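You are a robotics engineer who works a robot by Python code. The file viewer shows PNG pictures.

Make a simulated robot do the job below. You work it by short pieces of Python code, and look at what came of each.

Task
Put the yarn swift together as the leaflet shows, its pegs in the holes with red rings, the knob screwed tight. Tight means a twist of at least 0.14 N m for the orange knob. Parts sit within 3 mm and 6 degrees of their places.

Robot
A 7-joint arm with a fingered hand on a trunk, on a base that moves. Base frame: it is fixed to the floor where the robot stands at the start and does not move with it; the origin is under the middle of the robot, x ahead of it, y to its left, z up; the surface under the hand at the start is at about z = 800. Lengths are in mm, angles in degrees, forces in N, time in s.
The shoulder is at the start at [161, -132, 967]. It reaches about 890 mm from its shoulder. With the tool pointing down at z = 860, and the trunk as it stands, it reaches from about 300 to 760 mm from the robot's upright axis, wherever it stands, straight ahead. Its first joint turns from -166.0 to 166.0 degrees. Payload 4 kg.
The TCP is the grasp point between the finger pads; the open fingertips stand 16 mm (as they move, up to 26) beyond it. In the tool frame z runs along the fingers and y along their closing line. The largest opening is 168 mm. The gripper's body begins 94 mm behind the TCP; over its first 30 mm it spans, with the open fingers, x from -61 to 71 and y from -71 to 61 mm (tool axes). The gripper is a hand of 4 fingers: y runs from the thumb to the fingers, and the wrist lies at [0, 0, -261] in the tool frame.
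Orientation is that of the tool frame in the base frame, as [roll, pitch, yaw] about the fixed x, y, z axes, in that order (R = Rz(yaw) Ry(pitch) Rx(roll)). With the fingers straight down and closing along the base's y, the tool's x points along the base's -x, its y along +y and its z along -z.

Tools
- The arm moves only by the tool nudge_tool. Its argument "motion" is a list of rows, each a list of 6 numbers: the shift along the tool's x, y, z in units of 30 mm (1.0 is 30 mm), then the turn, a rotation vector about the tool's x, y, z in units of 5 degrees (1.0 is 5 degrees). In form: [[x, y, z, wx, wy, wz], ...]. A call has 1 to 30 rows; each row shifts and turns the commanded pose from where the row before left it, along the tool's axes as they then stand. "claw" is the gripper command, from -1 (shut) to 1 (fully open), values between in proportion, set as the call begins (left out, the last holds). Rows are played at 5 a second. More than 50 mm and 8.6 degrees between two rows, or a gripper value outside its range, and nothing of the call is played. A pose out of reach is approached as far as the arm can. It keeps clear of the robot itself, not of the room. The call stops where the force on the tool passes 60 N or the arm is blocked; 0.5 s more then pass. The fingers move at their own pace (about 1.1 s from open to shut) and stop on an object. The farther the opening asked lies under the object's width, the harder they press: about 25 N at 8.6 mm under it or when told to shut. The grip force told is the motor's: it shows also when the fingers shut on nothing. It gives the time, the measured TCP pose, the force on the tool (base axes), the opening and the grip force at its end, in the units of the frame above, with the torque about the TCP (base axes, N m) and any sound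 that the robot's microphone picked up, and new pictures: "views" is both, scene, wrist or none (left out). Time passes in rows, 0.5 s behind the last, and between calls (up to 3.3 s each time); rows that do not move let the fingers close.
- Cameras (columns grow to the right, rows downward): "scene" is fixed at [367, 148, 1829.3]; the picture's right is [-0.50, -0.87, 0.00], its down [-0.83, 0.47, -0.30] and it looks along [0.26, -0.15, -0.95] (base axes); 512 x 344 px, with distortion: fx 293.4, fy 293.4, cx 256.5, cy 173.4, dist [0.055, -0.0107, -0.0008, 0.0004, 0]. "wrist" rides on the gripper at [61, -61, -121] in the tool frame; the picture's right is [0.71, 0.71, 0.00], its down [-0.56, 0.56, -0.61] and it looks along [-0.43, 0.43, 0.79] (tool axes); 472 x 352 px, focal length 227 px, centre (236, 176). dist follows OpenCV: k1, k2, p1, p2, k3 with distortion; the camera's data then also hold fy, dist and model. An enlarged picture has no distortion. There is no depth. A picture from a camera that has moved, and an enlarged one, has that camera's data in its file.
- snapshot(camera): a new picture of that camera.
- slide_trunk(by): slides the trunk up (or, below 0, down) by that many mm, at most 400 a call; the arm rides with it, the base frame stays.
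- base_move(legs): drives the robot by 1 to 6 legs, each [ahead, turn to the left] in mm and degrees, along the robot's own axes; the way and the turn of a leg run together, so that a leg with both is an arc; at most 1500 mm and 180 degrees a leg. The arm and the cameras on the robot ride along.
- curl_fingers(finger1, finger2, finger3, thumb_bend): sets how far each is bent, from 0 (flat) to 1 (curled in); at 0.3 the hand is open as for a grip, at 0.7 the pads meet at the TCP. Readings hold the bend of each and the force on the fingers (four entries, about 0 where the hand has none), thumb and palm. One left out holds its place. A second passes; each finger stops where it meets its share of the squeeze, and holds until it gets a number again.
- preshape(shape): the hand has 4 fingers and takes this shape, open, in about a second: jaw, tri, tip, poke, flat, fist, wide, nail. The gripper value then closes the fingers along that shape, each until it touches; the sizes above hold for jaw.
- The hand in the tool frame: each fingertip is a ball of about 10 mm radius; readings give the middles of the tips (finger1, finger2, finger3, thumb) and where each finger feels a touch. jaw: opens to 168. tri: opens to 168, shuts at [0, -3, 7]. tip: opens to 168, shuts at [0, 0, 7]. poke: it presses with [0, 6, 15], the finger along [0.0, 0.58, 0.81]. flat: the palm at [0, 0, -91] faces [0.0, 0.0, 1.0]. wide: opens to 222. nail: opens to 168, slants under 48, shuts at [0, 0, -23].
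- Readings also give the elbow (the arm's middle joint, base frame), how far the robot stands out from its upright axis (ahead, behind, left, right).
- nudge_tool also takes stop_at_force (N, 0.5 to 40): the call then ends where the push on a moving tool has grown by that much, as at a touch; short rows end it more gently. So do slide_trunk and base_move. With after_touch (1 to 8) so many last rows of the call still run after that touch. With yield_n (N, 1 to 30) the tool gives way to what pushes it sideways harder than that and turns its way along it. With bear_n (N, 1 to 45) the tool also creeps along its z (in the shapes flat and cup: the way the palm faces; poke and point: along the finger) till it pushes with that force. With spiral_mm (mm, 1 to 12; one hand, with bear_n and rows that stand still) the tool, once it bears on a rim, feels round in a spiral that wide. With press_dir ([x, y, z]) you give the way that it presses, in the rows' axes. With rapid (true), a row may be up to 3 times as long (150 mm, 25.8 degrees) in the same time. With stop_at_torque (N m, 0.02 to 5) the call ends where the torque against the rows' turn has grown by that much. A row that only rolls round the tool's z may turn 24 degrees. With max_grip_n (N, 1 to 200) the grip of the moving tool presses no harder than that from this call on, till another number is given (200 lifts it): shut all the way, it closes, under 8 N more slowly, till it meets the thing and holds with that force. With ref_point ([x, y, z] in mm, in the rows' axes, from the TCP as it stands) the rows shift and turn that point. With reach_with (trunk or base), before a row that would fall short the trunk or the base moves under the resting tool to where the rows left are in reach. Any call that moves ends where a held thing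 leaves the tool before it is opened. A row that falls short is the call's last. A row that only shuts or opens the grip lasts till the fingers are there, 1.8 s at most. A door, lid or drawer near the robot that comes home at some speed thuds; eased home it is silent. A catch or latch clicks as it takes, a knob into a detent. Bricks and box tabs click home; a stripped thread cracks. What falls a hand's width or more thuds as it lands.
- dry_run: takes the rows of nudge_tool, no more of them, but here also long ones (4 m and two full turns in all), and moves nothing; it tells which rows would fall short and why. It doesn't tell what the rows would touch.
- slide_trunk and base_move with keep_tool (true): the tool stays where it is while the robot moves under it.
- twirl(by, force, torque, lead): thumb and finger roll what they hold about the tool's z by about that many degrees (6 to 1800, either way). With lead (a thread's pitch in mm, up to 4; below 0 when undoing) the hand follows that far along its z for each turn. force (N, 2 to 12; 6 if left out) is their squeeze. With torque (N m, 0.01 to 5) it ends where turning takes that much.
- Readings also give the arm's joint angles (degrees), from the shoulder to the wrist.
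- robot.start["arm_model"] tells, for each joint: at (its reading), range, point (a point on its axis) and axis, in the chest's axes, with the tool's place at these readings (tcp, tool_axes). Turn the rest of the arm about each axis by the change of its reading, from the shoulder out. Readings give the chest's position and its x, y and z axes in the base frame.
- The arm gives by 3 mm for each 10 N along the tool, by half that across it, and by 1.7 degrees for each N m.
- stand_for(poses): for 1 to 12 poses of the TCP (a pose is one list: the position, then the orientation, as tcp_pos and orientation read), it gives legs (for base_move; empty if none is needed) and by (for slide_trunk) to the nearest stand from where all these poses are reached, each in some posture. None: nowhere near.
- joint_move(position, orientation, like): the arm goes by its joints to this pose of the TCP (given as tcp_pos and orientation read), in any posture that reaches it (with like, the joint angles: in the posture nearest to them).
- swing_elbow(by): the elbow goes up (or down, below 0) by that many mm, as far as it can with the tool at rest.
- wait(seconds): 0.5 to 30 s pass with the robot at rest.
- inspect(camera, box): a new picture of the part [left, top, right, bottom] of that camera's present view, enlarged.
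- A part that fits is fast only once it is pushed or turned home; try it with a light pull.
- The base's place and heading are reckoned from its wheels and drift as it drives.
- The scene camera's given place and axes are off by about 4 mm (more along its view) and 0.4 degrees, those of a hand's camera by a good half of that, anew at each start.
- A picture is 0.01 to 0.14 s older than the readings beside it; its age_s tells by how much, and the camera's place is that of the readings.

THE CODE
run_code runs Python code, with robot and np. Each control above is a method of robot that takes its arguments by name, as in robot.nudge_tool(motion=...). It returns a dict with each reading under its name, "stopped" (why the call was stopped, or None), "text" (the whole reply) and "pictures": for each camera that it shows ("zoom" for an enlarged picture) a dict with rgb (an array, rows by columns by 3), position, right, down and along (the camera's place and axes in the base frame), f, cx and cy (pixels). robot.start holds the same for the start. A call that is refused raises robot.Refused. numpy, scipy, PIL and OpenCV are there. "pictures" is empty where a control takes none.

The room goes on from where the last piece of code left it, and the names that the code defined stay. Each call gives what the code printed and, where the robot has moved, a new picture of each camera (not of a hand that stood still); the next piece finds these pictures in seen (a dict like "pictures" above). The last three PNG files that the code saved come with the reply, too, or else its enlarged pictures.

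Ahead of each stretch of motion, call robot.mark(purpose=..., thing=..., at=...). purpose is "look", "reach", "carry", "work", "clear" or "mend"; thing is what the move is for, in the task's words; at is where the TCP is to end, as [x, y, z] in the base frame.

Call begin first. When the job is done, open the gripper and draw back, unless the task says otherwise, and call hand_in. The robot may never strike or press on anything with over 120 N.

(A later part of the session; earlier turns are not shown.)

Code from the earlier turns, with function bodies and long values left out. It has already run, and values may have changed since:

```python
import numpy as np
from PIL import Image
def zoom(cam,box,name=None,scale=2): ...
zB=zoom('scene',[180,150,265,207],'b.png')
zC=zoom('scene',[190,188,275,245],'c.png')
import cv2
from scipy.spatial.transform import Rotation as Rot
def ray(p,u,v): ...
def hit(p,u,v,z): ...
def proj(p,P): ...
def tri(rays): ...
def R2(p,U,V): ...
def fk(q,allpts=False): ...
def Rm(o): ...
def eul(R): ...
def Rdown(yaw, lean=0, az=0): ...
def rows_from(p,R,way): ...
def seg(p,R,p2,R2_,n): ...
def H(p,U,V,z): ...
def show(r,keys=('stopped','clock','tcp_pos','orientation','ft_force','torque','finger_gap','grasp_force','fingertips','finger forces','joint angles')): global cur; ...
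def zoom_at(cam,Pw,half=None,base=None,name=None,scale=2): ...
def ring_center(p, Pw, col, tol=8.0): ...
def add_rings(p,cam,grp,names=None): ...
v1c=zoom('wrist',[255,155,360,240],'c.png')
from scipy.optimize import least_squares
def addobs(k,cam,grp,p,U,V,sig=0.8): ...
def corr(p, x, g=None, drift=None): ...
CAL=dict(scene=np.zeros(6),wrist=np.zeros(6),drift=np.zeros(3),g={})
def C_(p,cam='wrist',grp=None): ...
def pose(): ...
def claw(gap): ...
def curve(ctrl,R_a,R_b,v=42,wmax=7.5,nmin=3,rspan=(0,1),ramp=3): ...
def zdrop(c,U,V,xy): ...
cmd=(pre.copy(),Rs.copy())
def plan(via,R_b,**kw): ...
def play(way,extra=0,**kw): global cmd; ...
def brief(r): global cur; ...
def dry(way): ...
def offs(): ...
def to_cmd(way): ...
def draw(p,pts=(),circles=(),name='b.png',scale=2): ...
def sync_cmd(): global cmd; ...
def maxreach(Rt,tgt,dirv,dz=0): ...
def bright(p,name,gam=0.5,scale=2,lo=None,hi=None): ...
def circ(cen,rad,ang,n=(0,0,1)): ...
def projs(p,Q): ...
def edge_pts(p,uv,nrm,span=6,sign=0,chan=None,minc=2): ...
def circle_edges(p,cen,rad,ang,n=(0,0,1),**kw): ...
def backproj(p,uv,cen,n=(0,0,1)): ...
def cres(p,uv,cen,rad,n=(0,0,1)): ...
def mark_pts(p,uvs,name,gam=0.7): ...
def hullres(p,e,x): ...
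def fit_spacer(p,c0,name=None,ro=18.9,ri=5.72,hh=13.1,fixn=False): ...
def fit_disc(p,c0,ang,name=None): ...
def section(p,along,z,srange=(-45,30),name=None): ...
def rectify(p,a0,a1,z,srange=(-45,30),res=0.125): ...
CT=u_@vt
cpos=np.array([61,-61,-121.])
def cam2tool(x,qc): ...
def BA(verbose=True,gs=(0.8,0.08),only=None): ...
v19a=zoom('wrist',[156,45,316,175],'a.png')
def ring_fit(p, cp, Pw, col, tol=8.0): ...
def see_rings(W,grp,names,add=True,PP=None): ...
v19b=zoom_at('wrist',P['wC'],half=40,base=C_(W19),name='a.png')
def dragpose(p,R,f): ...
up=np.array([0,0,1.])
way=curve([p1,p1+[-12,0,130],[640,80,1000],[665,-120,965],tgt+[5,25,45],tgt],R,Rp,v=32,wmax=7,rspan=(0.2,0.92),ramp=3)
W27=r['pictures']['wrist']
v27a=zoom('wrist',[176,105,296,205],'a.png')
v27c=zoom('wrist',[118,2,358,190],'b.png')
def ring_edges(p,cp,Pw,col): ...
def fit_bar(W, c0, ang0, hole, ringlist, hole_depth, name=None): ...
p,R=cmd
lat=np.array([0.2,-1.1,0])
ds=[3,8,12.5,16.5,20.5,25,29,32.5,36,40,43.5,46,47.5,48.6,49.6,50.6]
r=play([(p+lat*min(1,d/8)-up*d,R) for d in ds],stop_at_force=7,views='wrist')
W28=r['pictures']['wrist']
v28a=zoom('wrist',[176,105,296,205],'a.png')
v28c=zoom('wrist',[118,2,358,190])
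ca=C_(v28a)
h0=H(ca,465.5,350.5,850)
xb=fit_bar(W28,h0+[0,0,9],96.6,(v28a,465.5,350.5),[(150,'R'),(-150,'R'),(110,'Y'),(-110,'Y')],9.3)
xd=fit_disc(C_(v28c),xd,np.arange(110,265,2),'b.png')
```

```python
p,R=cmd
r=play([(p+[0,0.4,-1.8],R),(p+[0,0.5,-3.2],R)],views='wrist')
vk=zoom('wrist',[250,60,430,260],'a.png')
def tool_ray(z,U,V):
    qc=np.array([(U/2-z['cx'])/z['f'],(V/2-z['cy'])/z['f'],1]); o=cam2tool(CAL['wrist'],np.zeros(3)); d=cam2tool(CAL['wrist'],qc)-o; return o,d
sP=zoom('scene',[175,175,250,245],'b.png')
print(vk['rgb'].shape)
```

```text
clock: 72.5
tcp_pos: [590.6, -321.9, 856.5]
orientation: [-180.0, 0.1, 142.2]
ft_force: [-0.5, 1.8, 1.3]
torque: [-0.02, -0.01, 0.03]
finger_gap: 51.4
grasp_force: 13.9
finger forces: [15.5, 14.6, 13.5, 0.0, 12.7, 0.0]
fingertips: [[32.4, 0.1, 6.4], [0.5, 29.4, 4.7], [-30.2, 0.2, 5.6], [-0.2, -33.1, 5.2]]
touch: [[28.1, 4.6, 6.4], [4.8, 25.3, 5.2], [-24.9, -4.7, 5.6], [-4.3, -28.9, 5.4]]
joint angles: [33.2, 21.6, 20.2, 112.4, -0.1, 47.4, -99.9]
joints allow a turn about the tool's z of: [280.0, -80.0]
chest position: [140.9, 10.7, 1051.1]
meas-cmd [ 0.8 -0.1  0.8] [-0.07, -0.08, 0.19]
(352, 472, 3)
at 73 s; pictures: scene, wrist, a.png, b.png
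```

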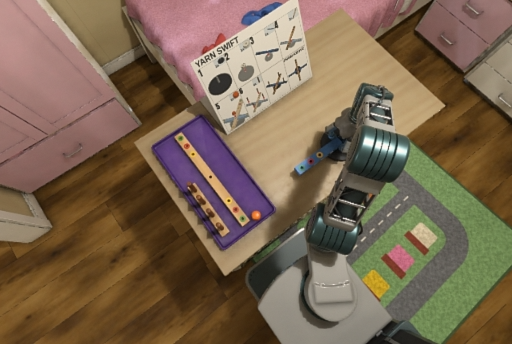

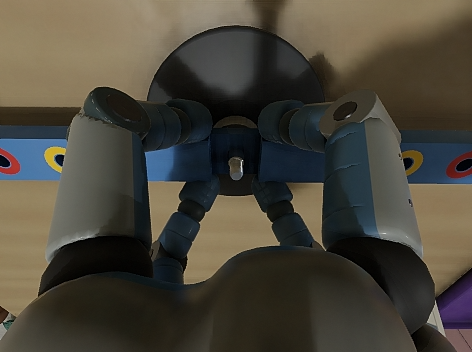

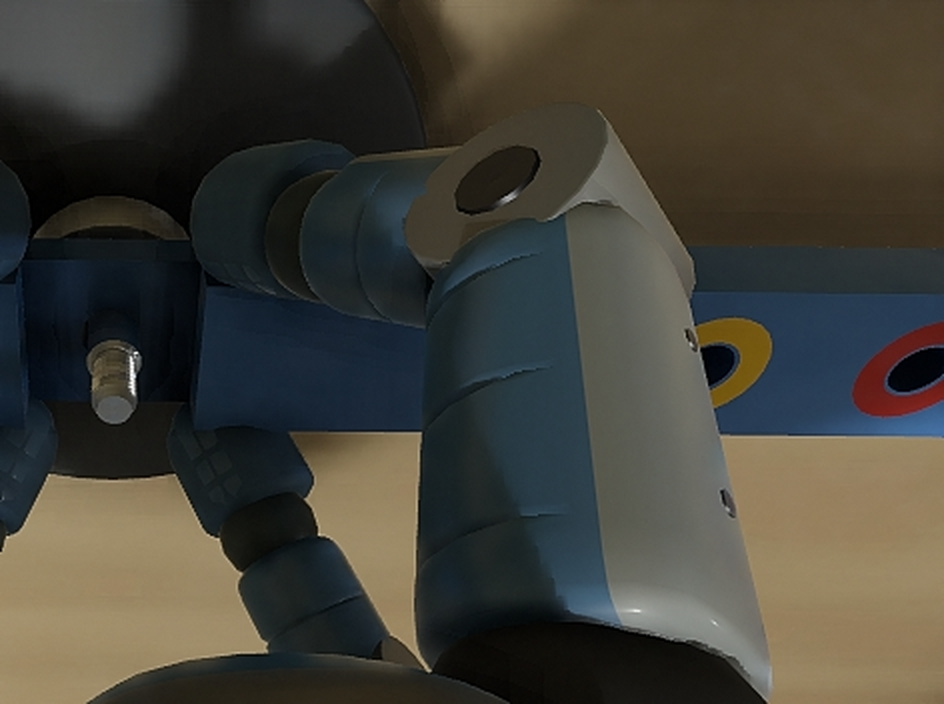

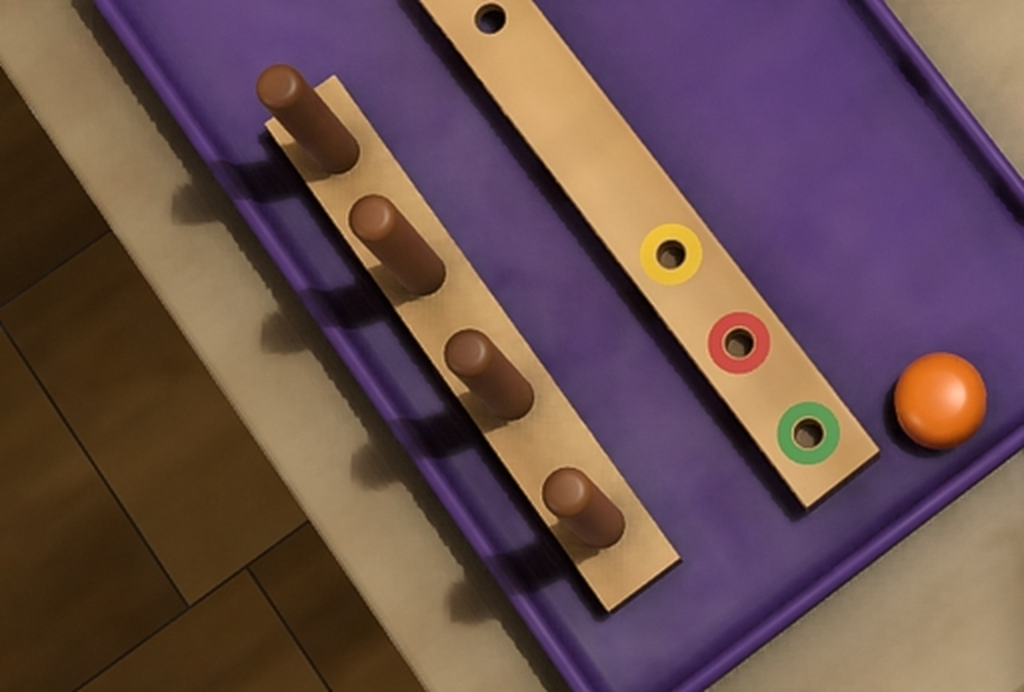

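```python
for n,(U,V),y in (('knuckle mid',(498,180),-12),('knuckle outer',(604,130),-12),('knuckle outer2',(585,105),-12),('far side',(693,270),11),('prox outer',(765,640),3),('prox outer',(720,430),3),('prox inner',(420,450),-3),('ball joint',(300,230),0)):
    o,d=tool_ray(vk,U,V); print(n,o+d*(y-o[1])/d[1])
cs=C_(sP,'scene')
pegpix=[((566,489),(602,525)),((467,352),(510,397)),((372,217),(423,272)),((279,86),(337,151))]
wcs=C_(v1c,'wrist',1)
print('rack top',tri([R2(C_(zC,'scene'),480,526),R2(wcs,716,34)]),tri([R2(C_(zB,'scene'),178,394),R2(wcs,131,422)]))
print('peg2 top',tri([R2(C_(zC,'scene'),219,272),R2(wcs,598,444)]),'peg4 top',tri([R2(C_(zB,'scene'),110,406),R2(wcs,265,636)]))
for (t,b) in pegpix:
    f0=H(cs,*b,820.5); print(f0,zdrop(cs,*t,f0),H(cs,*t,909))
print('wood',H(cs,490,18.5,824.3),H(cs,808.5,433,824.3),H(cs,739,342.5,824.3))
```

```text
knuckle mid [ 65.2 -12.  -47.4]
knuckle outer [ 74.  -12.  -51.2]
knuckle outer2 [ 74.8 -12.  -46. ]
far side [ 74.9  11.  -48.1]
prox outer [ 59.    3.  -90.1]
prox outer [ 65.7   3.  -73.5]
prox inner [ 45.1  -3.  -64.1]
ball joint [41.9  0.  -6. ]
rack top (array([505.2, 187.8, 819.9]), [0.4604212304943364, 0.46042123049431527]) (array([718.8, 215.2, 820.5]), [0.02749146727402083, 0.027491467274011756])
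peg2 top (array([583.2, 212.8, 913.2]), [0.19574483087569264, 0.19574483087561995]) peg4 top (array([692.3, 226.6, 913.6]), [0.10558142292164353, 0.10558142292145528])
[528.5 206.7 820.5] [528.7 206.1 914.7] [529.7 206.5 909. ]
[583.7 214.1 820.5] [583.7 213.8 910.7] [584.2 214.  909. ]
[638.5 220.6 820.5] [638.5 220.7 910.6] [638.9 220.8 909. ]
[693.2 227.7 820.5] [693.2 227.8 910.4] [693.7 227.9 909. ]
wood [708.8 157.5 824.3] [520.4 129.6 824.3] [560.1 135.5 824.3]
at 73 s; pictures: none, as the robot has not moved
```

```python
c=C_(v19a,'wrist',19)
print('notch floor width',np.linalg.norm(H(c,349,209,815.3)-H(c,589.5,209,815.3)),'top',np.linalg.norm(H(c,342.5,229,824.3)-H(c,595.5,229.5,824.3)),'bar width',np.linalg.norm(H(c,469,208.5,815.3)-H(c,469,426.5,815.3)),'hole',np.linalg.norm(H(c,430,322,815.3)-H(c,508,322,815.3)))
c=C_(v19b,'wrist',19); wc=H(c,483.5,351,824.3); q=H(c,670,144,815.3); wd=np.array([np.cos(np.radians(8.4)),np.sin(np.radians(8.4)),0]); wn=np.array([-wd[1],wd[0],0])
print('wood notch corner',(q-wc)@wd,(q-wc)@wn,'width',(H(c,483,479,824.3)-H(c,483,213,824.3))@wn,'hole',np.linalg.norm(H(c,416,349,824.3)-H(c,551,349,824.3)))
robot.mark(purpose='clear',thing='blue arm',at=[590,-322,900])
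p,R=cmd
r=play([(p,R),(p,R),(p+up*1,R),(p+up*6,R),(p+up*16,R)],claw=claw(66),views='wrist')
W29=r['pictures']['wrist']
v29a=zoom('wrist',[176,85,296,185],'a.png')
```

```text
notch floor width 32.81186306907645 top 33.05832189423988 bar width 32.00071017844672 hole 11.254850424826236
wood notch corner -16.200050225006112 -15.070225563881852 width 31.32199630813103 hole 11.510976882787267
clock: 74.6
tcp_pos: [591.0, -320.7, 872.4]
orientation: [-180.0, 0.2, 142.1]
ft_force: [-0.1, -0.5, 0.5]
torque: [0.01, 0.01, 0.0]
finger_gap: 67.6
grasp_force: 0.0
finger forces: [0.0, 0.0, 0.1, 0.0, 0.1, 0.0]
fingertips: [[43.3, -0.3, 6.4], [-0.3, 43.4, 6.8], [-42.8, -0.2, 6.1], [-0.8, -42.7, 6.2]]
joint angles: [33.2, 21.5, 18.1, 111.9, -0.1, 49.8, -99.8]
joints allow a turn about the tool's z of: [280.0, -80.0]
chest position: [141.1, 10.4, 1051.0]
meas-cmd [1.2 1.1 0.7] [-0.13, -0.15, 0.09]
at 75 s; pictures: scene, wrist, a.png
```

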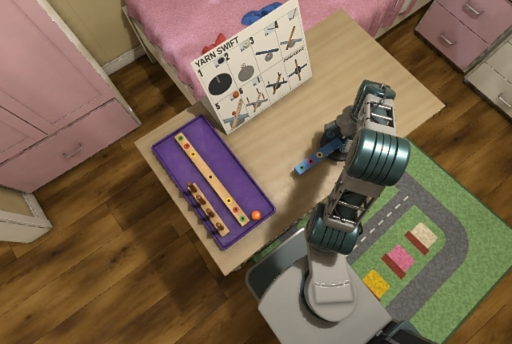

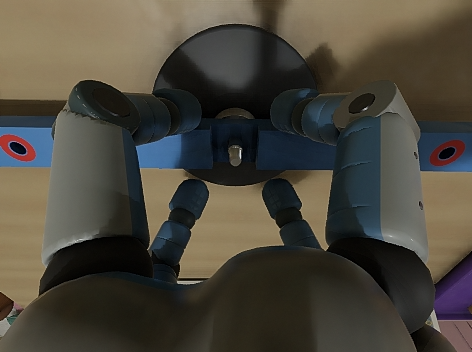

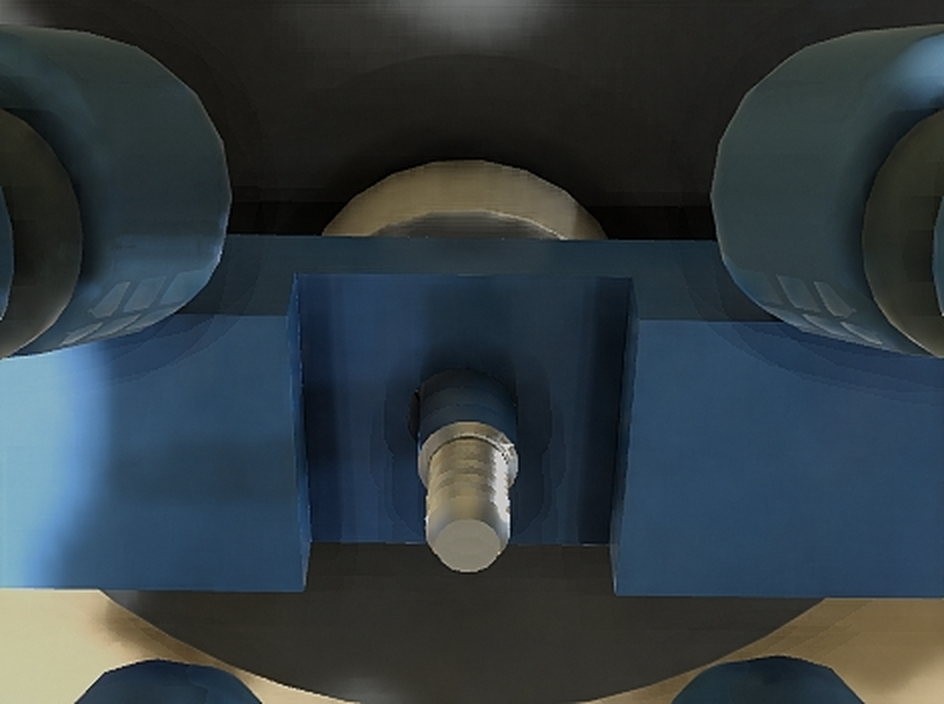

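```python
ca=C_(v29a)
xblue=fit_bar(W29,[590,-321.5,858.5],96.6,(v29a,464,412),[(150,'R'),(-150,'R'),(110,'Y'),(-110,'Y')],9.3)
wc=np.array([708.7,157.3,824.3])
Rw=Rdown(8.4-135)
pre=wc+wd*4-wn*3+up*27
p,R=cmd
robot.mark(purpose='reach',thing='wooden arm',at=[float(x) for x in wc])
way=plan([p+[0,0,90],[640,-150,945],pre+[8,-45,75],pre],Rw,v=42,rspan=(0.06,0.9))
print(np.array([w_[0] for w_ in way])); dry(way)
r=play(way,claw=claw(58),views='wrist')
W30=r['pictures']['wrist']
v30a=zoom('wrist',[156,65,316,195],'a.png')
```

```text
bar [ 591.06 -322.16  858.68   96.55   -0.07] res 0.061089749390392356 [60, 49, 2, 0] hole res [-1.55  2.92]
[[ 590.1 -320.9  881.7]
 [ 592.8 -311.8  901.8]
 [ 601.  -284.   921. ]
 [ 611.3 -249.1  930.6]
 [ 621.8 -213.3  934.8]
 [ 632.4 -177.2  936.1]
 [ 643.  -141.1  935.3]
 [ 653.4 -105.   933. ]
 [ 663.6  -69.   929.3]
 [ 673.6  -33.1  924.4]
 [ 683.3    2.7  918.2]
 [ 692.5   38.3  910.3]
 [ 701.1   73.6  900.3]
 [ 708.4  108.   887.1]
 [ 712.8  136.   871. ]
 [ 713.5  150.6  857.4]
 [ 713.1  154.9  851.3]]
17 every row is in reach
fingertips at the last pose, as now bent (base frame): [[740.0, 189.0, 845.0], [748.0, 129.0, 844.0], [688.0, 120.0, 845.0], [679.0, 181.0, 845.0]]
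clock: 79.1
tcp_pos: [715.6, 156.1, 849.6]
orientation: [-179.9, 0.0, 53.6]
ft_force: [0.4, 0.0, 0.3]
torque: [0.02, 0.01, -0.02]
finger_gap: 58.9
grasp_force: 0.0
finger forces: [0.0, 0.0, 0.0, 0.0, 0.1, 0.0]
fingertips: [[37.0, 0.6, 5.8], [0.1, 37.3, 5.4], [-38.6, -0.1, 6.4], [-0.1, -40.1, 5.9]]
joint angles: [-22.0, 22.6, 26.1, 105.8, -1.2, 48.6, 43.8]
joints allow a turn about the tool's z of: [130.0, -230.0]
chest position: [128.2, 23.1, 1050.4]
meas-cmd [ 2.5  1.2 -1.7] [0.06, 0.08, 0.2]
at 79 s; pictures: scene, wrist, a.png
```

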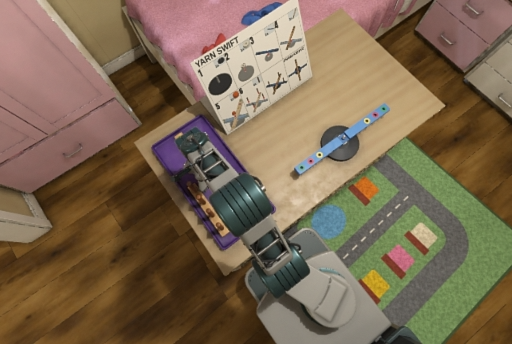

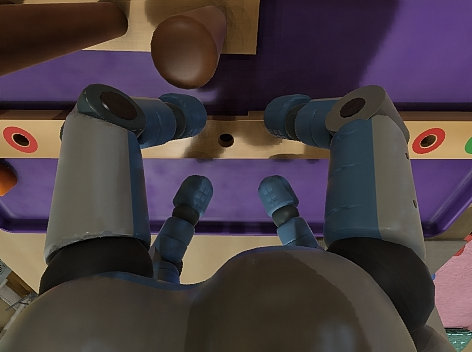

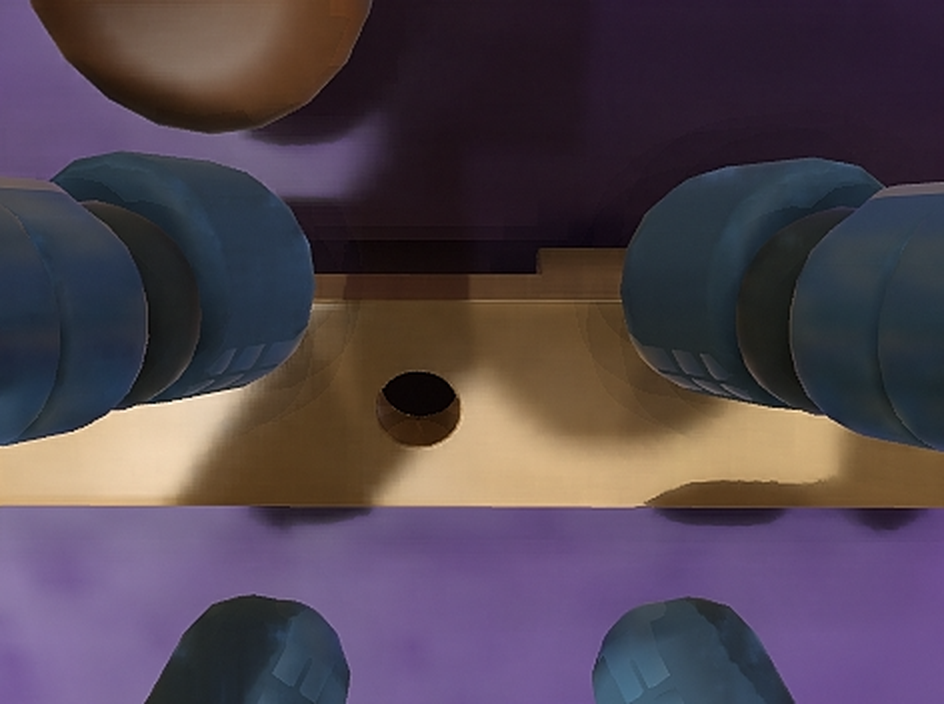

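```python
def hand_from(W):
    Cn=np.array([W['right'],W['down'],W['along']],float).T; u_,_,vt=np.linalg.svd(Cn); Cn=u_@vt
    Rt=Cn@CT.T; return np.array(W['position'])-Rt@cpos,Rt
xw=fit_bar(W30,wc,8.4,(v30a,418.5,408.5),[(150,'R'),(-150,'R')],0)
hp,hR=hand_from(W30); print('hand',hp,eul(hR)); print('wood-hand',(xw[:3]-hp)@np.c_[wd,wn,up])
vp=zoom('wrist',[120,0,260,100],'a.png')
def scene_rings(c0,ang,name=None):
    out=[]; S_=robot.snapshot(camera='scene')['pictures']['scene']; d=np.array([np.cos(np.radians(ang)),np.sin(np.radians(ang)),0])
    for s_ in (150,-150):
        z=zoom_at('scene',c0+d*s_,half=42,base=C_(S_,'scene'))
        for t,col in ((0,'R'),(40,'G'),(-40,'Y')):
            q=s_+np.sign(s_)*t; b=ring_fit(z,C_(z,'scene'),c0+d*q,col,tol=12)
            if b: out.append((q,b[1]))
    s_=np.array([o[0] for o in out]); Q=np.array([o[1] for o in out]); k=np.polyfit(s_,Q,1)
    with np.printoptions(precision=2): print('scene: centre',k[1],'heading %.2f scale %.4f'%(np.degrees(np.arctan2(k[0][1],k[0][0])),np.linalg.norm(k[0])),s_)
    return k
kb=scene_rings(np.array([590.3,-321.5,858.5]),96.6)
```

```text
bar [708.33 156.57 825.49   8.48  -0.09] res 0.04864273932861085 [60, 60] hole res [-0.02  1.27]
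hand [715.6 155.2 850.4] [180.   -0.   53.6]
wood-hand [ -7.    2.5 -24.9]
scene: centre [ 590.32 -322.41  858.5 ] heading 96.53 scale 0.9994 [ 150  190 -150 -190 -110]
at 79 s; pictures: a.png
```

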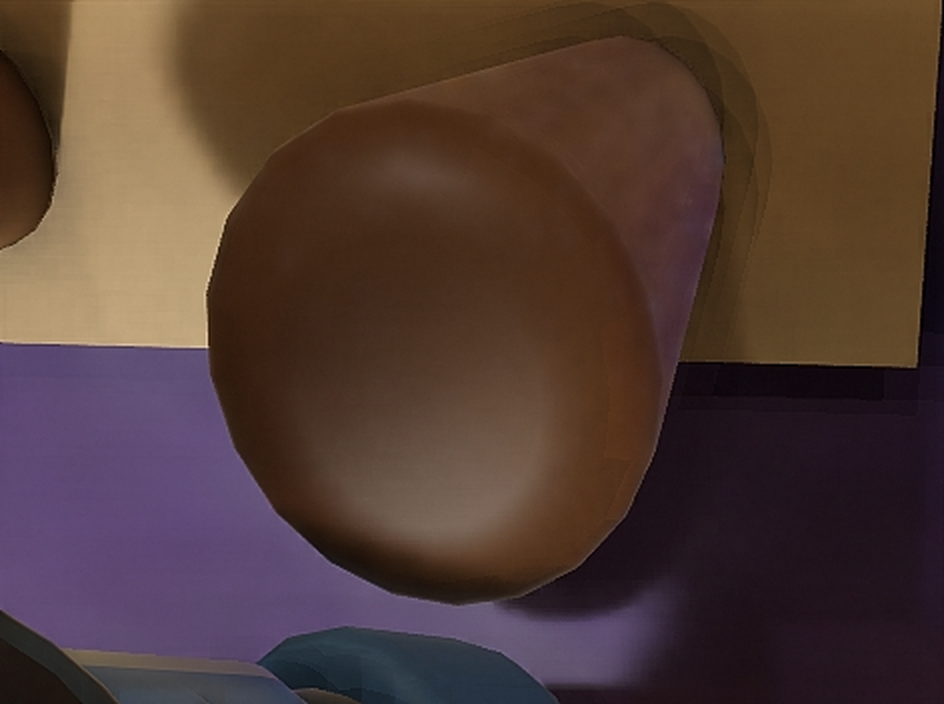

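```python
p,R=cmd
d=wd*-7.0+wn*2.5-up*23.4
way=[(p+d*np.array([a,a,b]),R) for a,b in ((.35,.07),(.8,.22),(1,.42),(1,.62),(1,.8),(1,.93),(1,1))]
r=play(way,stop_at_force=4,views='wrist')
W31=r['pictures']['wrist']
v31a=zoom('wrist',[156,85,316,215],'a.png')
```

```text
clock: 80.7
tcp_pos: [706.8, 154.4, 829.0]
orientation: [-179.9, 0.0, 53.6]
ft_force: [0.3, -0.1, 0.7]
torque: [0.02, 0.01, -0.01]
finger_gap: 58.9
grasp_force: 0.1
finger forces: [0.1, 0.0, 0.1, 0.0, 0.1, 0.0]
fingertips: [[37.0, 0.6, 5.8], [0.1, 37.3, 5.4], [-38.6, -0.1, 6.4], [-0.1, -40.1, 5.9]]
joint angles: [-22.3, 23.0, 27.4, 108.8, -1.1, 44.4, 43.6]
joints allow a turn about the tool's z of: [130.0, -230.0]
chest position: [128.2, 23.1, 1050.4]
meas-cmd [ 1.  -2.   1.1] [0.06, 0.08, 0.2]
at 81 s; pictures: scene, wrist, a.png
```

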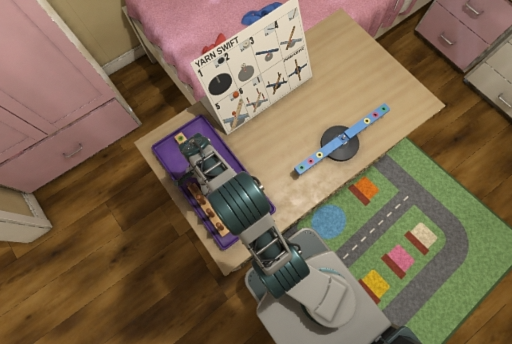

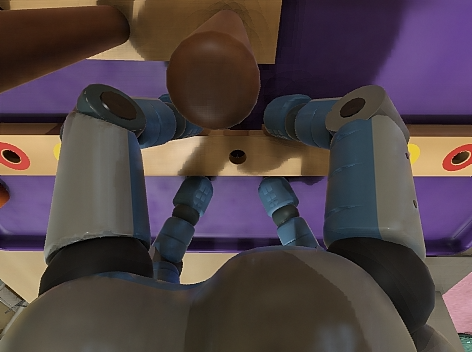

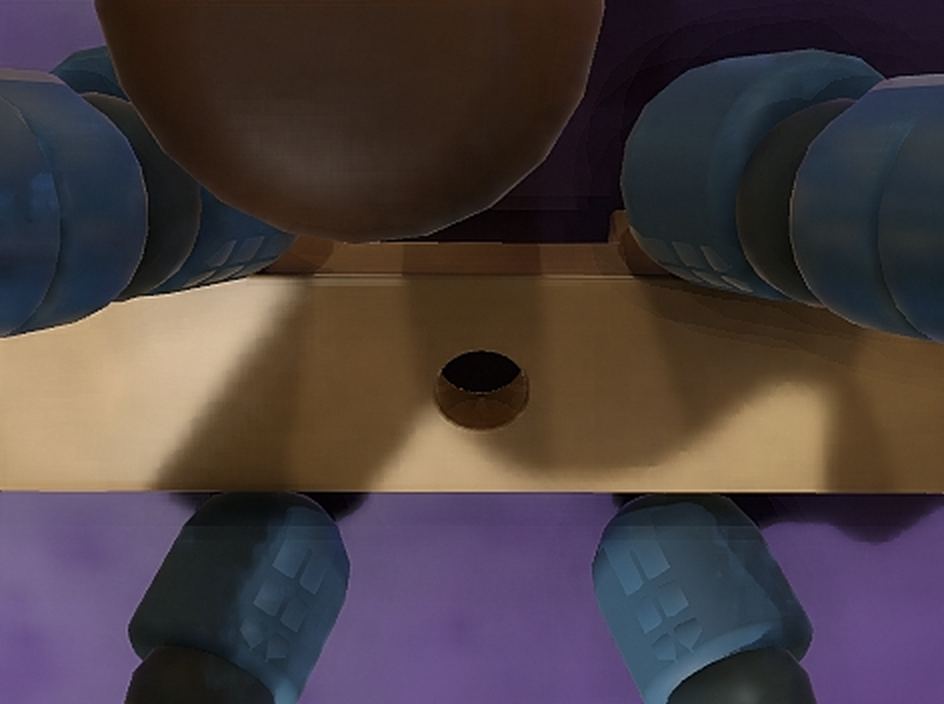

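```python
xw=fit_bar(W31,wc,8.4,(v31a,482,390),[(150,'R'),(-150,'R')],0)
hp,hR=hand_from(W31); print('hand',hp,eul(hR)); print('wood-hand',(xw[:3]-hp)@np.c_[wd,wn,up])
hp_,hR_=hand_from(W27); print('blue in hand was',(np.array([589.76,-320.74,906.12])-hp_))
```

```text
bar [708.45 157.67 825.88   8.44  -0.13] res 0.03290066597185337 [40, 40] hole res [-0.01  1.4 ]
hand [707.2 156.  830.1] [180.    0.   53.6]
wood-hand [ 1.5  1.5 -4.2]
blue in hand was [-1.3 -0.5  1.9]
at 81 s; pictures: 279_zoom.png, 280_zoom.png
```

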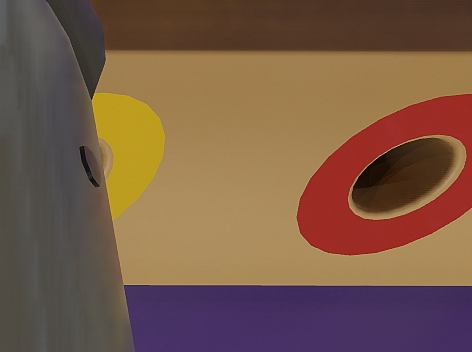

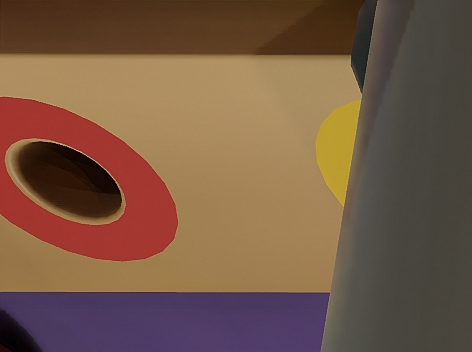

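```python
p,R=cmd
d=wd*1.3+wn*1.2-up*3.6
r=play([(p+d*.6,R),(p+d,R)],views='none')
p,R=cmd
r=play([(p,R)],extra=4,claw=-1,max_grip_n=12,views='wrist')
W32=r['pictures']['wrist']
v32a=zoom('wrist',[156,85,316,215],'a.png')
```

```text
clock: 81.5
tcp_pos: [707.4, 158.7, 825.0]
orientation: [-179.9, 0.0, 53.6]
ft_force: [0.5, -0.1, 0.5]
torque: [0.01, -0.05, -0.02]
finger_gap: 58.9
grasp_force: 0.1
finger forces: [0.1, 0.0, 0.0, 0.1, 0.0, 0.0]
fingertips: [[37.0, 0.6, 5.8], [0.1, 37.3, 5.4], [-38.6, -0.1, 6.4], [-0.1, -40.1, 5.9]]
joint angles: [-22.5, 22.9, 28.2, 108.7, -1.1, 43.6, 43.9]
joints allow a turn about the tool's z of: [130.0, -230.0]
chest position: [128.2, 23.2, 1050.4]
meas-cmd [0.5 1.  0.7] [0.06, 0.08, 0.2]
clock: 83.3
tcp_pos: [707.5, 158.6, 824.6]
orientation: [-179.9, 0.0, 53.6]
ft_force: [0.0, -0.4, -0.6]
mean force: [0.07, -0.1, -0.08]
torque: [-0.01, 0.0, 0.0]
finger_gap: 49.3
grasp_force: 11.9
finger forces: [9.0, 8.9, 9.0, 0.1, 8.8, 0.0]
fingertips: [[31.7, 0.1, 6.9], [0.3, 33.0, 5.3], [-31.9, 0.5, 5.1], [0.0, -32.2, 6.1]]
touch: [[27.5, 5.4, 5.8], [5.1, 28.3, 5.8], [-28.4, -4.8, 5.4], [-5.2, -27.0, 5.3]]
joint angles: [-22.5, 22.9, 28.2, 108.8, -1.1, 43.5, 43.8]
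joints allow a turn about the tool's z of: [130.0, -230.0]
chest position: [128.3, 23.2, 1050.4]
meas-cmd [0.6 0.9 0.3] [0.06, 0.08, 0.2]
at 83 s; pictures: scene, wrist, a.png
```

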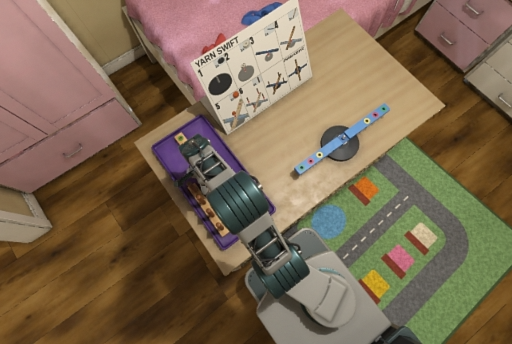

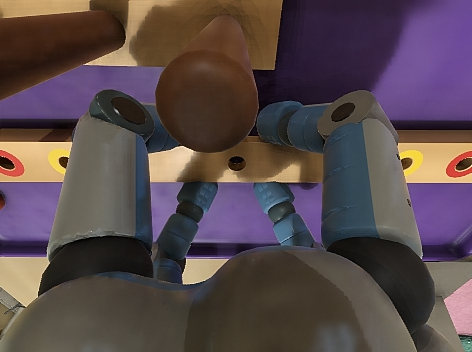

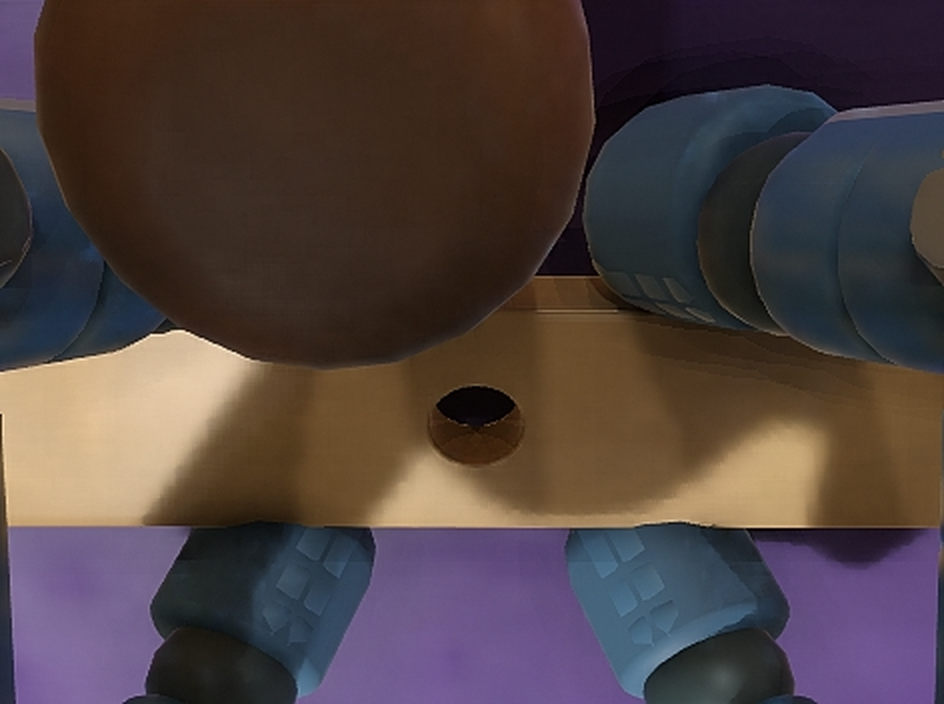

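```python
p,R=cmd
Rp=Rot.from_euler('z',6.53-8.44-0.1,degrees=True).as_matrix()@R
tgt=np.r_[590.3,-321.8,897]
lift=[(p+up*d,R) for d in (1.5,5,11)]
p1=lift[-1][0]
way=lift+curve([p1,p1+[0,-8,115],[650,110,990],[695,-130,960],tgt+[8,35,45],tgt],R,Rp,v=32,ramp=2.5)
for q,Rq in way:
    e=Rq@np.array([1,1,0])/np.sqrt(2)*212; a,b=q+e,q-e
    lx=838+(10-a[1])*0.11+(a[2]-18-803)*0.56
    print(q,'far',a,'leaf gap %.0f'%(lx-a[0]) if a[1]<60 else '','near',b)
dry(way)
```

```text
[706.9 157.7 825.8] far [916.6 188.7 825.8]  near [497.2 126.8 825.8]
[706.9 157.7 829.3] far [916.6 188.7 829.3]  near [497.2 126.8 829.3]
[706.9 157.7 835.3] far [916.6 188.7 835.3]  near [497.2 126.8 835.3]
[706.8 157.  845. ] far [916.5 187.8 845. ]  near [497.  126.1 845. ]
[705.2 154.  866.6] far [915.  184.5 866.6]  near [495.5 123.4 866.6]
[700.7 145.2 895.3] far [910.6 175.4 895.3]  near [490.9 115.  895.3]
[694.4 128.5 919.7] far [904.3 158.3 919.7]  near [484.5  98.7 919.7]
[687.9 104.5 937. ] far [897.9 133.9 937. ]  near [478.   75.1 937. ]
[682.2  76.8 947.9] far [892.2 105.8 947.9]  near [472.2  47.8 947.9]
[677.1  47.5 954.3] far [887.2  76.1 954.3]  near [467.1  18.9 954.3]
[672.5  17.7 957.7] far [882.6  45.9 957.7] leaf gap 28 near [462.4 -10.5 957.7]
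[667.9 -12.3 959.1] far [878.1  15.5 959.1] leaf gap 37 near [457.8 -40.2 959.1]
[663.3 -42.4 959. ] far [873.5 -14.9 959. ] leaf gap 45 near [453.1 -69.8 959. ]
[658.4 -72.3 957.8] far [868.7 -45.3 957.8] leaf gap 52 near [448.1 -99.4 957.8]
[ 653.1 -102.2  955.6] far [863.5 -75.5 955.6] leaf gap 59 near [ 442.8 -128.9  955.6]
[ 647.4 -131.9  952.7] far [ 857.7 -105.6  952.7] leaf gap 67 near [ 437.  -158.2  952.7]
[ 641.  -161.3  948.9] far [ 851.4 -135.5  948.9] leaf gap 74 near [ 430.6 -187.2  948.9]
[ 633.9 -190.5  944.3] far [ 844.4 -165.   944.3] leaf gap 82 near [ 423.5 -216.   944.3]
[ 626.  -219.4  938.8] far [ 836.6 -194.3  938.8] leaf gap 90 near [ 415.5 -244.5  938.8]
[ 617.3 -247.7  932.2] far [ 827.8 -223.   932.2] leaf gap 98 near [ 406.7 -272.4  932.2]
[ 607.7 -275.3  923.9] far [ 818.3 -251.   923.9] leaf gap 106 near [ 397.1 -299.7  923.9]
[ 597.5 -301.7  912.7] far [ 808.2 -277.7  912.7] leaf gap 113 near [ 386.9 -325.6  912.7]
[ 591.7 -316.9  902.2] far [ 802.4 -293.2  902.2] leaf gap 114 near [ 381.1 -340.6  902.2]
[ 590.3 -321.8  897. ] far [ 801.  -298.2  897. ] leaf gap 113 near [ 379.6 -345.4  897. ]
24 every row is in reach
fingertips at the last pose, as now bent (base frame): [[610.0, -297.0, 891.0], [616.0, -342.0, 891.0], [570.0, -346.0, 891.0], [565.0, -302.0, 891.0]]
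at 83 s; pictures: scene, wrist
```

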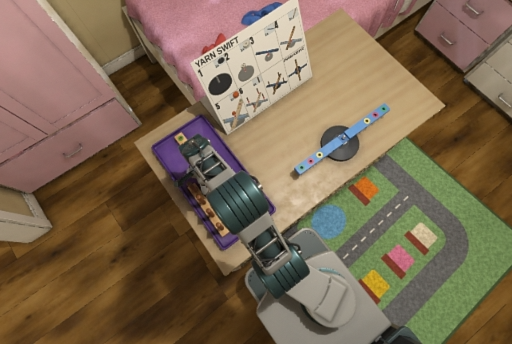

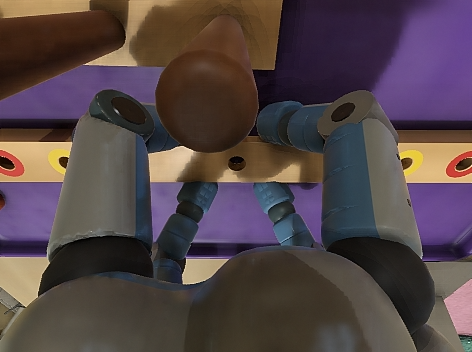

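```python
robot.mark(purpose='carry',thing='wooden arm onto the spindle, across the blue arm',at=[590.3,-321.8,859])
r=play(way,views='wrist')
W33=r['pictures']['wrist']
v33a=zoom('wrist',[176,105,296,205],'a.png'); v33c=zoom('wrist',[118,2,358,190],'b.png')
```

```text
clock: 89.4
tcp_pos: [591.2, -322.0, 898.2]
orientation: [179.9, 0.2, 51.3]
ft_force: [0.4, -0.2, -1.2]
torque: [-0.01, 0.02, 0.01]
finger_gap: 49.0
grasp_force: 11.7
finger forces: [10.0, 10.0, 10.0, 0.1, 9.8, 0.0]
fingertips: [[31.7, 0.1, 6.9], [-0.3, 31.8, 6.8], [-31.9, 0.5, 5.1], [0.0, -32.2, 6.1]]
touch: [[27.7, 5.7, 6.8], [4.9, 28.0, 5.8], [-27.7, -4.9, 5.4], [-4.7, -26.6, 6.1]]
joint angles: [22.2, 36.8, 18.5, 105.3, 0.3, 56.1, -13.5]
joints allow a turn about the tool's z of: [190.0, -170.0]
chest position: [139.9, 10.7, 1050.5]
meas-cmd [ 0.9 -0.2  1.2] [-0.22, 0.05, -0.09]
at 89 s; pictures: scene, wrist, a.png, b.png
```

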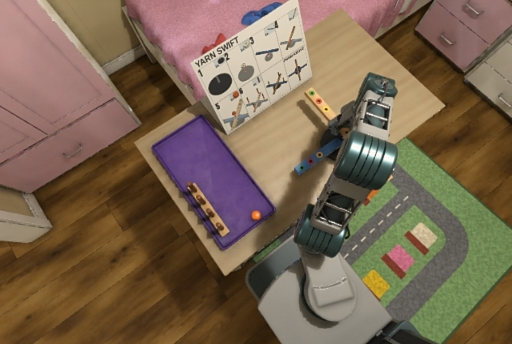

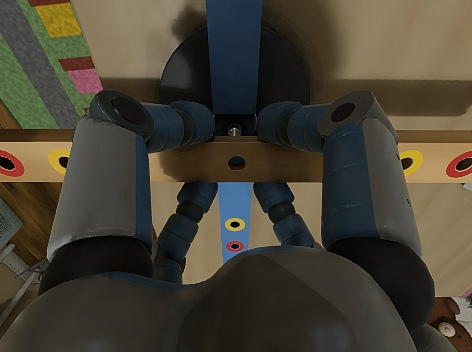

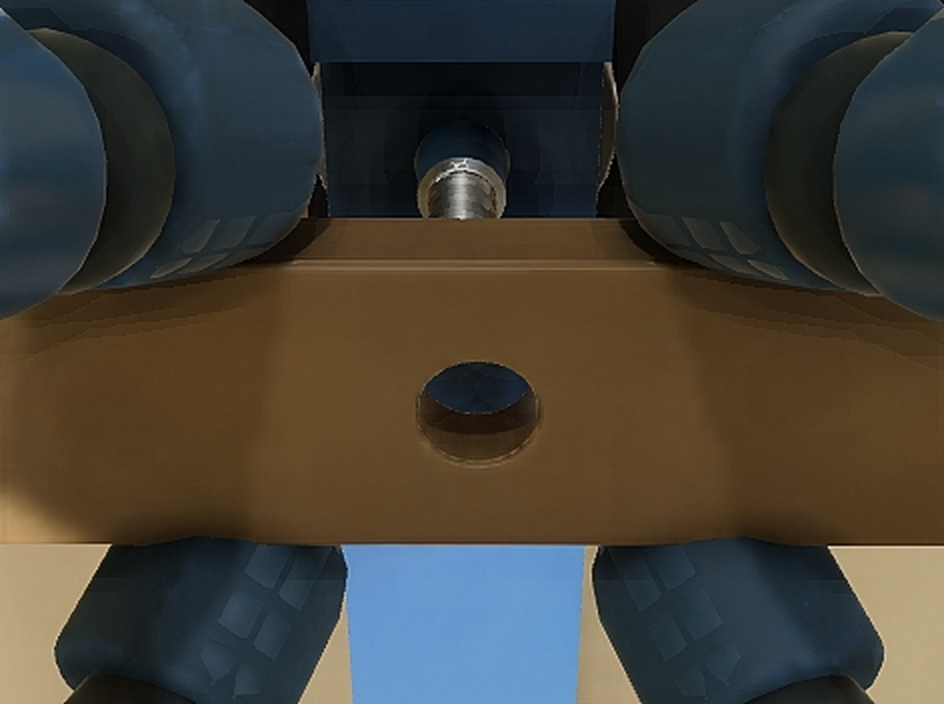

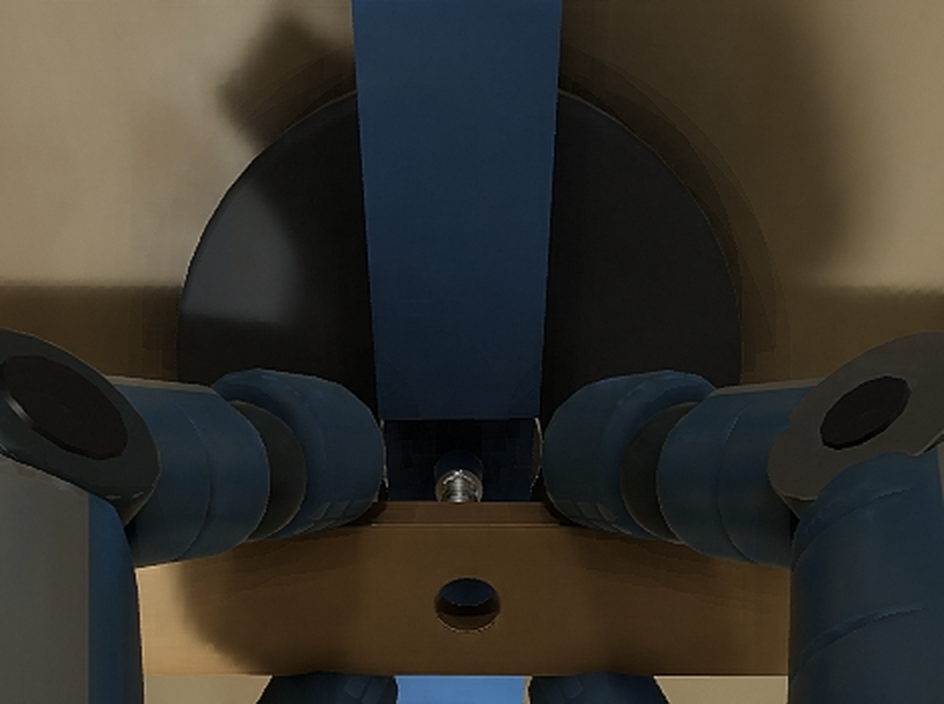

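```python
ca=C_(v33a); h0=H(ca,477.5,413.5,898)
xw=fit_bar(W33,h0,6.4,(v33a,477.5,413.5),[(150,'R'),(-150,'R'),(110,'Y'),(-110,'Y')],0)
cc=C_(v33c)
xd=fit_disc(cc,[590.3,-321.8,802],np.r_[np.arange(10,80,2),np.arange(115,185,2)],'b.png')
def line_edges(p,A,B,n=30,span=6,**kw):
    Q=np.array(A)+np.linspace(0,1,n)[:,None]*(np.array(B)-A); uv=projs(p,Q); t=uv[-1]-uv[0]; t/=np.linalg.norm(t)
    return edge_pts(p,uv,np.tile([t[1],-t[0]],(n,1)),span=span,**kw)
v33f=zoom('wrist',[186,180,286,260]); cf=C_(v33f)
x=np.array([xd[0],xd[1],xd[2]+56.7,96.5])
for it in range(2):
    d=np.array([np.cos(np.radians(x[3])),np.sin(np.radians(x[3])),0]); n=np.array([-d[1],d[0],0]); c0=x[:3]
    E=[(cc,line_edges(cc,c0+d*25+n*s_*16,c0+d*95+n*s_*16,span=4,chan=(-1,0,1),minc=1),n,s_*16) for s_ in (1,-1)]
    E+=[(cf,line_edges(cf,c0-d*60+n*s_*16,c0-d*150+n*s_*16,span=7,chan=(-1,0,1),minc=1),n,s_*16) for s_ in (1,-1)]
    En=line_edges(ca,c0+d*16.5+n*12,c0+d*16.5-n*12,span=9,minc=1)
    Er=[(ring_edges(v33f,cf,c0-d*s_,col),s_) for s_,col in ((110,'Y'),(150,'R'))]
    def res(x):
        d=np.array([np.cos(np.radians(x[3])),np.sin(np.radians(x[3])),0]); n=np.array([-d[1],d[0],0])
        o=[(backproj(p_,e,x[:3])-x[:3])@n-s_ for p_,e,_,s_ in E]+[(backproj(ca,En,x[:3])-x[:3])@d-16.5]+[cres(cf,e,x[:3]-d*s_,10.87) for e,s_ in Er]
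        return np.concatenate(o)
    f=least_squares(res,x,loss='cauchy',f_scale=0.15); x=f.x
with np.printoptions(precision=2): print('blue',x,np.median(abs(f.fun)),'blue-wood',x[:3]-xw[:3],'angle',x[3]-90-xw[3],'disc-wood',xd-xw[:3])
mark_pts(cf,[e[1] for e in E[2:]]+[e for e,_ in Er],'a.png')
print('stud shoulder',H(ca,462,195,x[2]-0.5))
```

```text
bar [ 591.34 -323.55  899.86    6.03   -0.2 ] res 0.07936750200132181 [36, 34, 33, 30] hole res [0.01 1.34]
disc [ 589.4  -323.26  801.27] res 0.14353143601860552 64
blue [ 589.67 -322.97  859.46   96.42] 0.03504040128598618 blue-wood [ -1.67   0.59 -40.4 ] angle 0.390751626106872 disc-wood [ -1.95   0.29 -98.59]
stud shoulder [ 589.6 -322.3  859. ]
at 89 s; pictures: b.png, a.png
```

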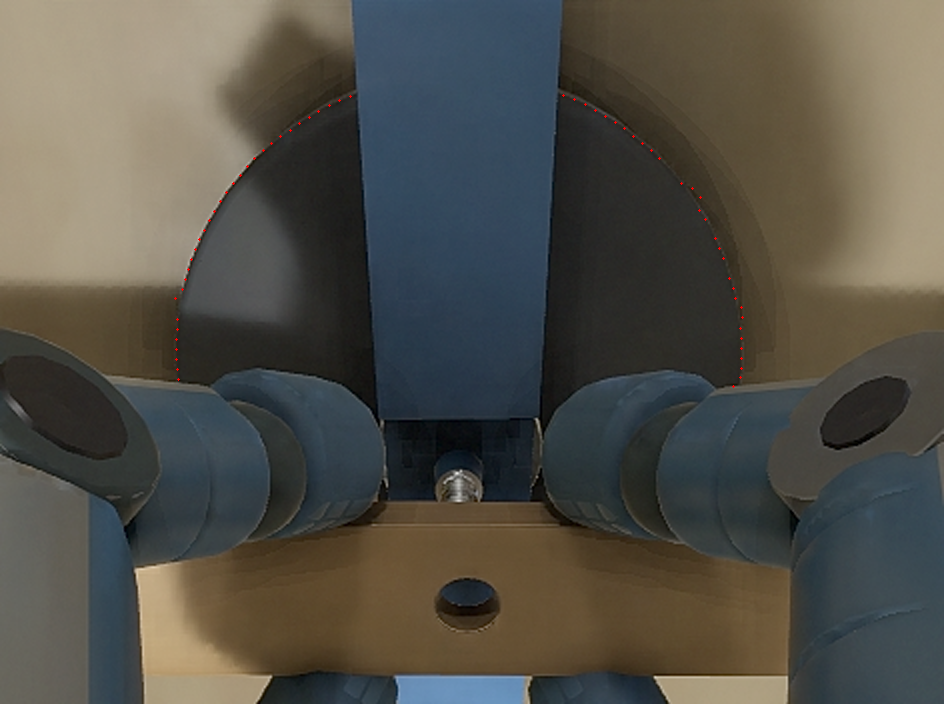

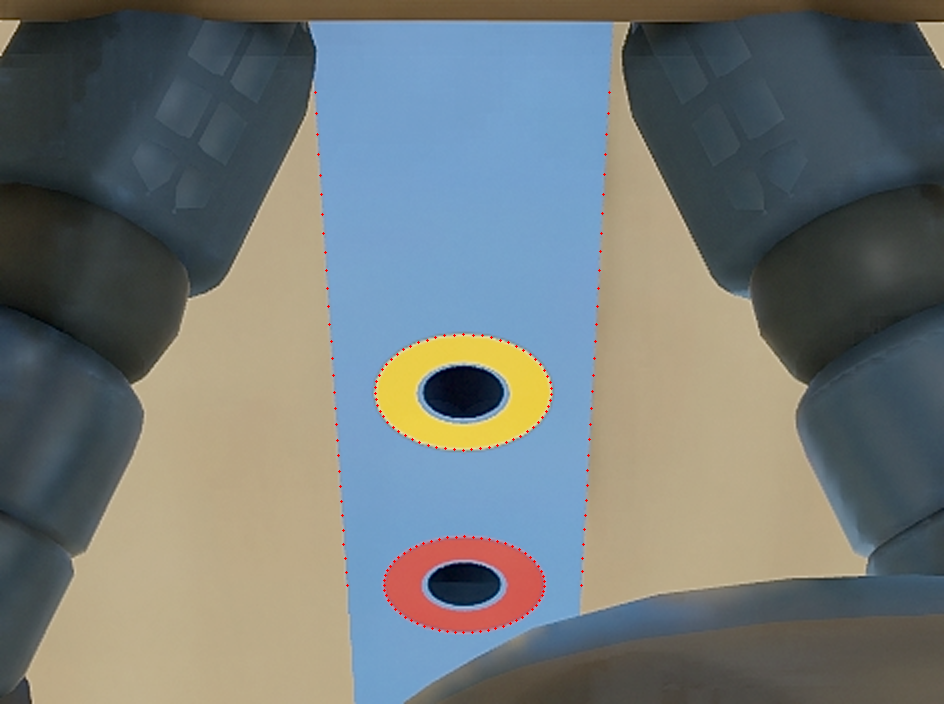

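```python
def fit_blue(ca,cc,pf,x):
    cf=C_(pf); x=np.array(x,float)
    for it in range(3):
        d=np.array([np.cos(np.radians(x[3])),np.sin(np.radians(x[3])),0]); n=np.array([-d[1],d[0],0]); c0=x[:3]
        E=[(cc,line_edges(cc,c0+d*38+n*s_*16,c0+d*90+n*s_*16,span=5,chan=(-1,0,1),minc=1),s_*16) for s_ in (1,-1)]
        Er=[(ring_edges(pf,cf,c0-d*s_,col),s_) for s_,col in ((110,'Y'),(150,'R'))]
        def res(x):
            d=np.array([np.cos(np.radians(x[3])),np.sin(np.radians(x[3])),0]); n=np.array([-d[1],d[0],0])
            return np.concatenate([(backproj(p_,e,x[:3])-x[:3])@n-s_ for p_,e,s_ in E]+[cres(cf,e,x[:3]-d*s_,10.87) for e,s_ in Er if len(e)])
        f=least_squares(res,x,loss='cauchy',f_scale=0.15); x=f.x
    with np.printoptions(precision=2): print('blue',x,np.median(abs(f.fun)),[len(e[1]) for e in E],[len(e) for e,_ in Er])
    return x
p,R=cmd
R2_=Rot.from_euler('z',0.4,degrees=True).as_matrix()@R
lat=np.array([-1.7,0.7,0])
r=play([(p+lat*a-up*d,R2_) for a,d in ((.5,2.5),(.9,7),(1,11.5),(1,15.5),(1,18.5),(1,20))],stop_at_force=6,views='wrist')
W34=r['pictures']['wrist']
v34a=zoom('wrist',[176,105,296,205],'a.png'); v34c=zoom('wrist',[118,2,358,190]); v34f=zoom('wrist',[186,190,286,270])
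ca=C_(v34a); h0=H(ca,477.5,413.5,879.5)
xw=fit_bar(W34,h0,6.4,(v34a,477.5,413.5),[(150,'R'),(-150,'R'),(110,'Y'),(-110,'Y')],0)
xB=fit_blue(ca,C_(v34c),v34f,[xw[0],xw[1],xw[2]-20.4,96.45]); print(np.round(xB[:3]-xw[:3],2).tolist(),xB[3]-90-xw[3])
```

```text
clock: 90.9
tcp_pos: [589.5, -319.9, 877.6]
orientation: [179.7, 0.2, 51.8]
ft_force: [-0.7, 0.3, -1.3]
torque: [-0.01, 0.0, 0.01]
finger_gap: 49.0
grasp_force: 12.3
finger forces: [10.1, 10.0, 10.1, 0.0, 9.8, 0.1]
fingertips: [[31.7, 0.1, 6.9], [-0.3, 31.8, 6.8], [-31.9, 0.5, 5.1], [0.0, -32.2, 6.1]]
touch: [[27.6, 5.2, 5.5], [4.6, 28.4, 5.9], [-25.8, -4.8, 6.4], [-5.0, -26.8, 5.8]]
joint angles: [21.9, 37.2, 20.2, 107.5, 0.3, 52.2, -14.0]
joints allow a turn about the tool's z of: [190.0, -170.0]
chest position: [139.9, 10.7, 1050.5]
meas-cmd [0.9 1.2 0.6] [-0.34, -0.11, 0.01]
bar [ 590.37 -320.39  878.71    6.62   -0.08] res 0.08318177859263898 [36, 34, 33, 30] hole res [-0.01  1.3 ]
blue [ 590.18 -322.05  859.     96.5 ] 0.039257839837748776 [27, 27] [60, 21]
[-0.19, -1.66, -19.7] -0.1194845566671674
at 91 s; pictures: scene, wrist, a.png
```

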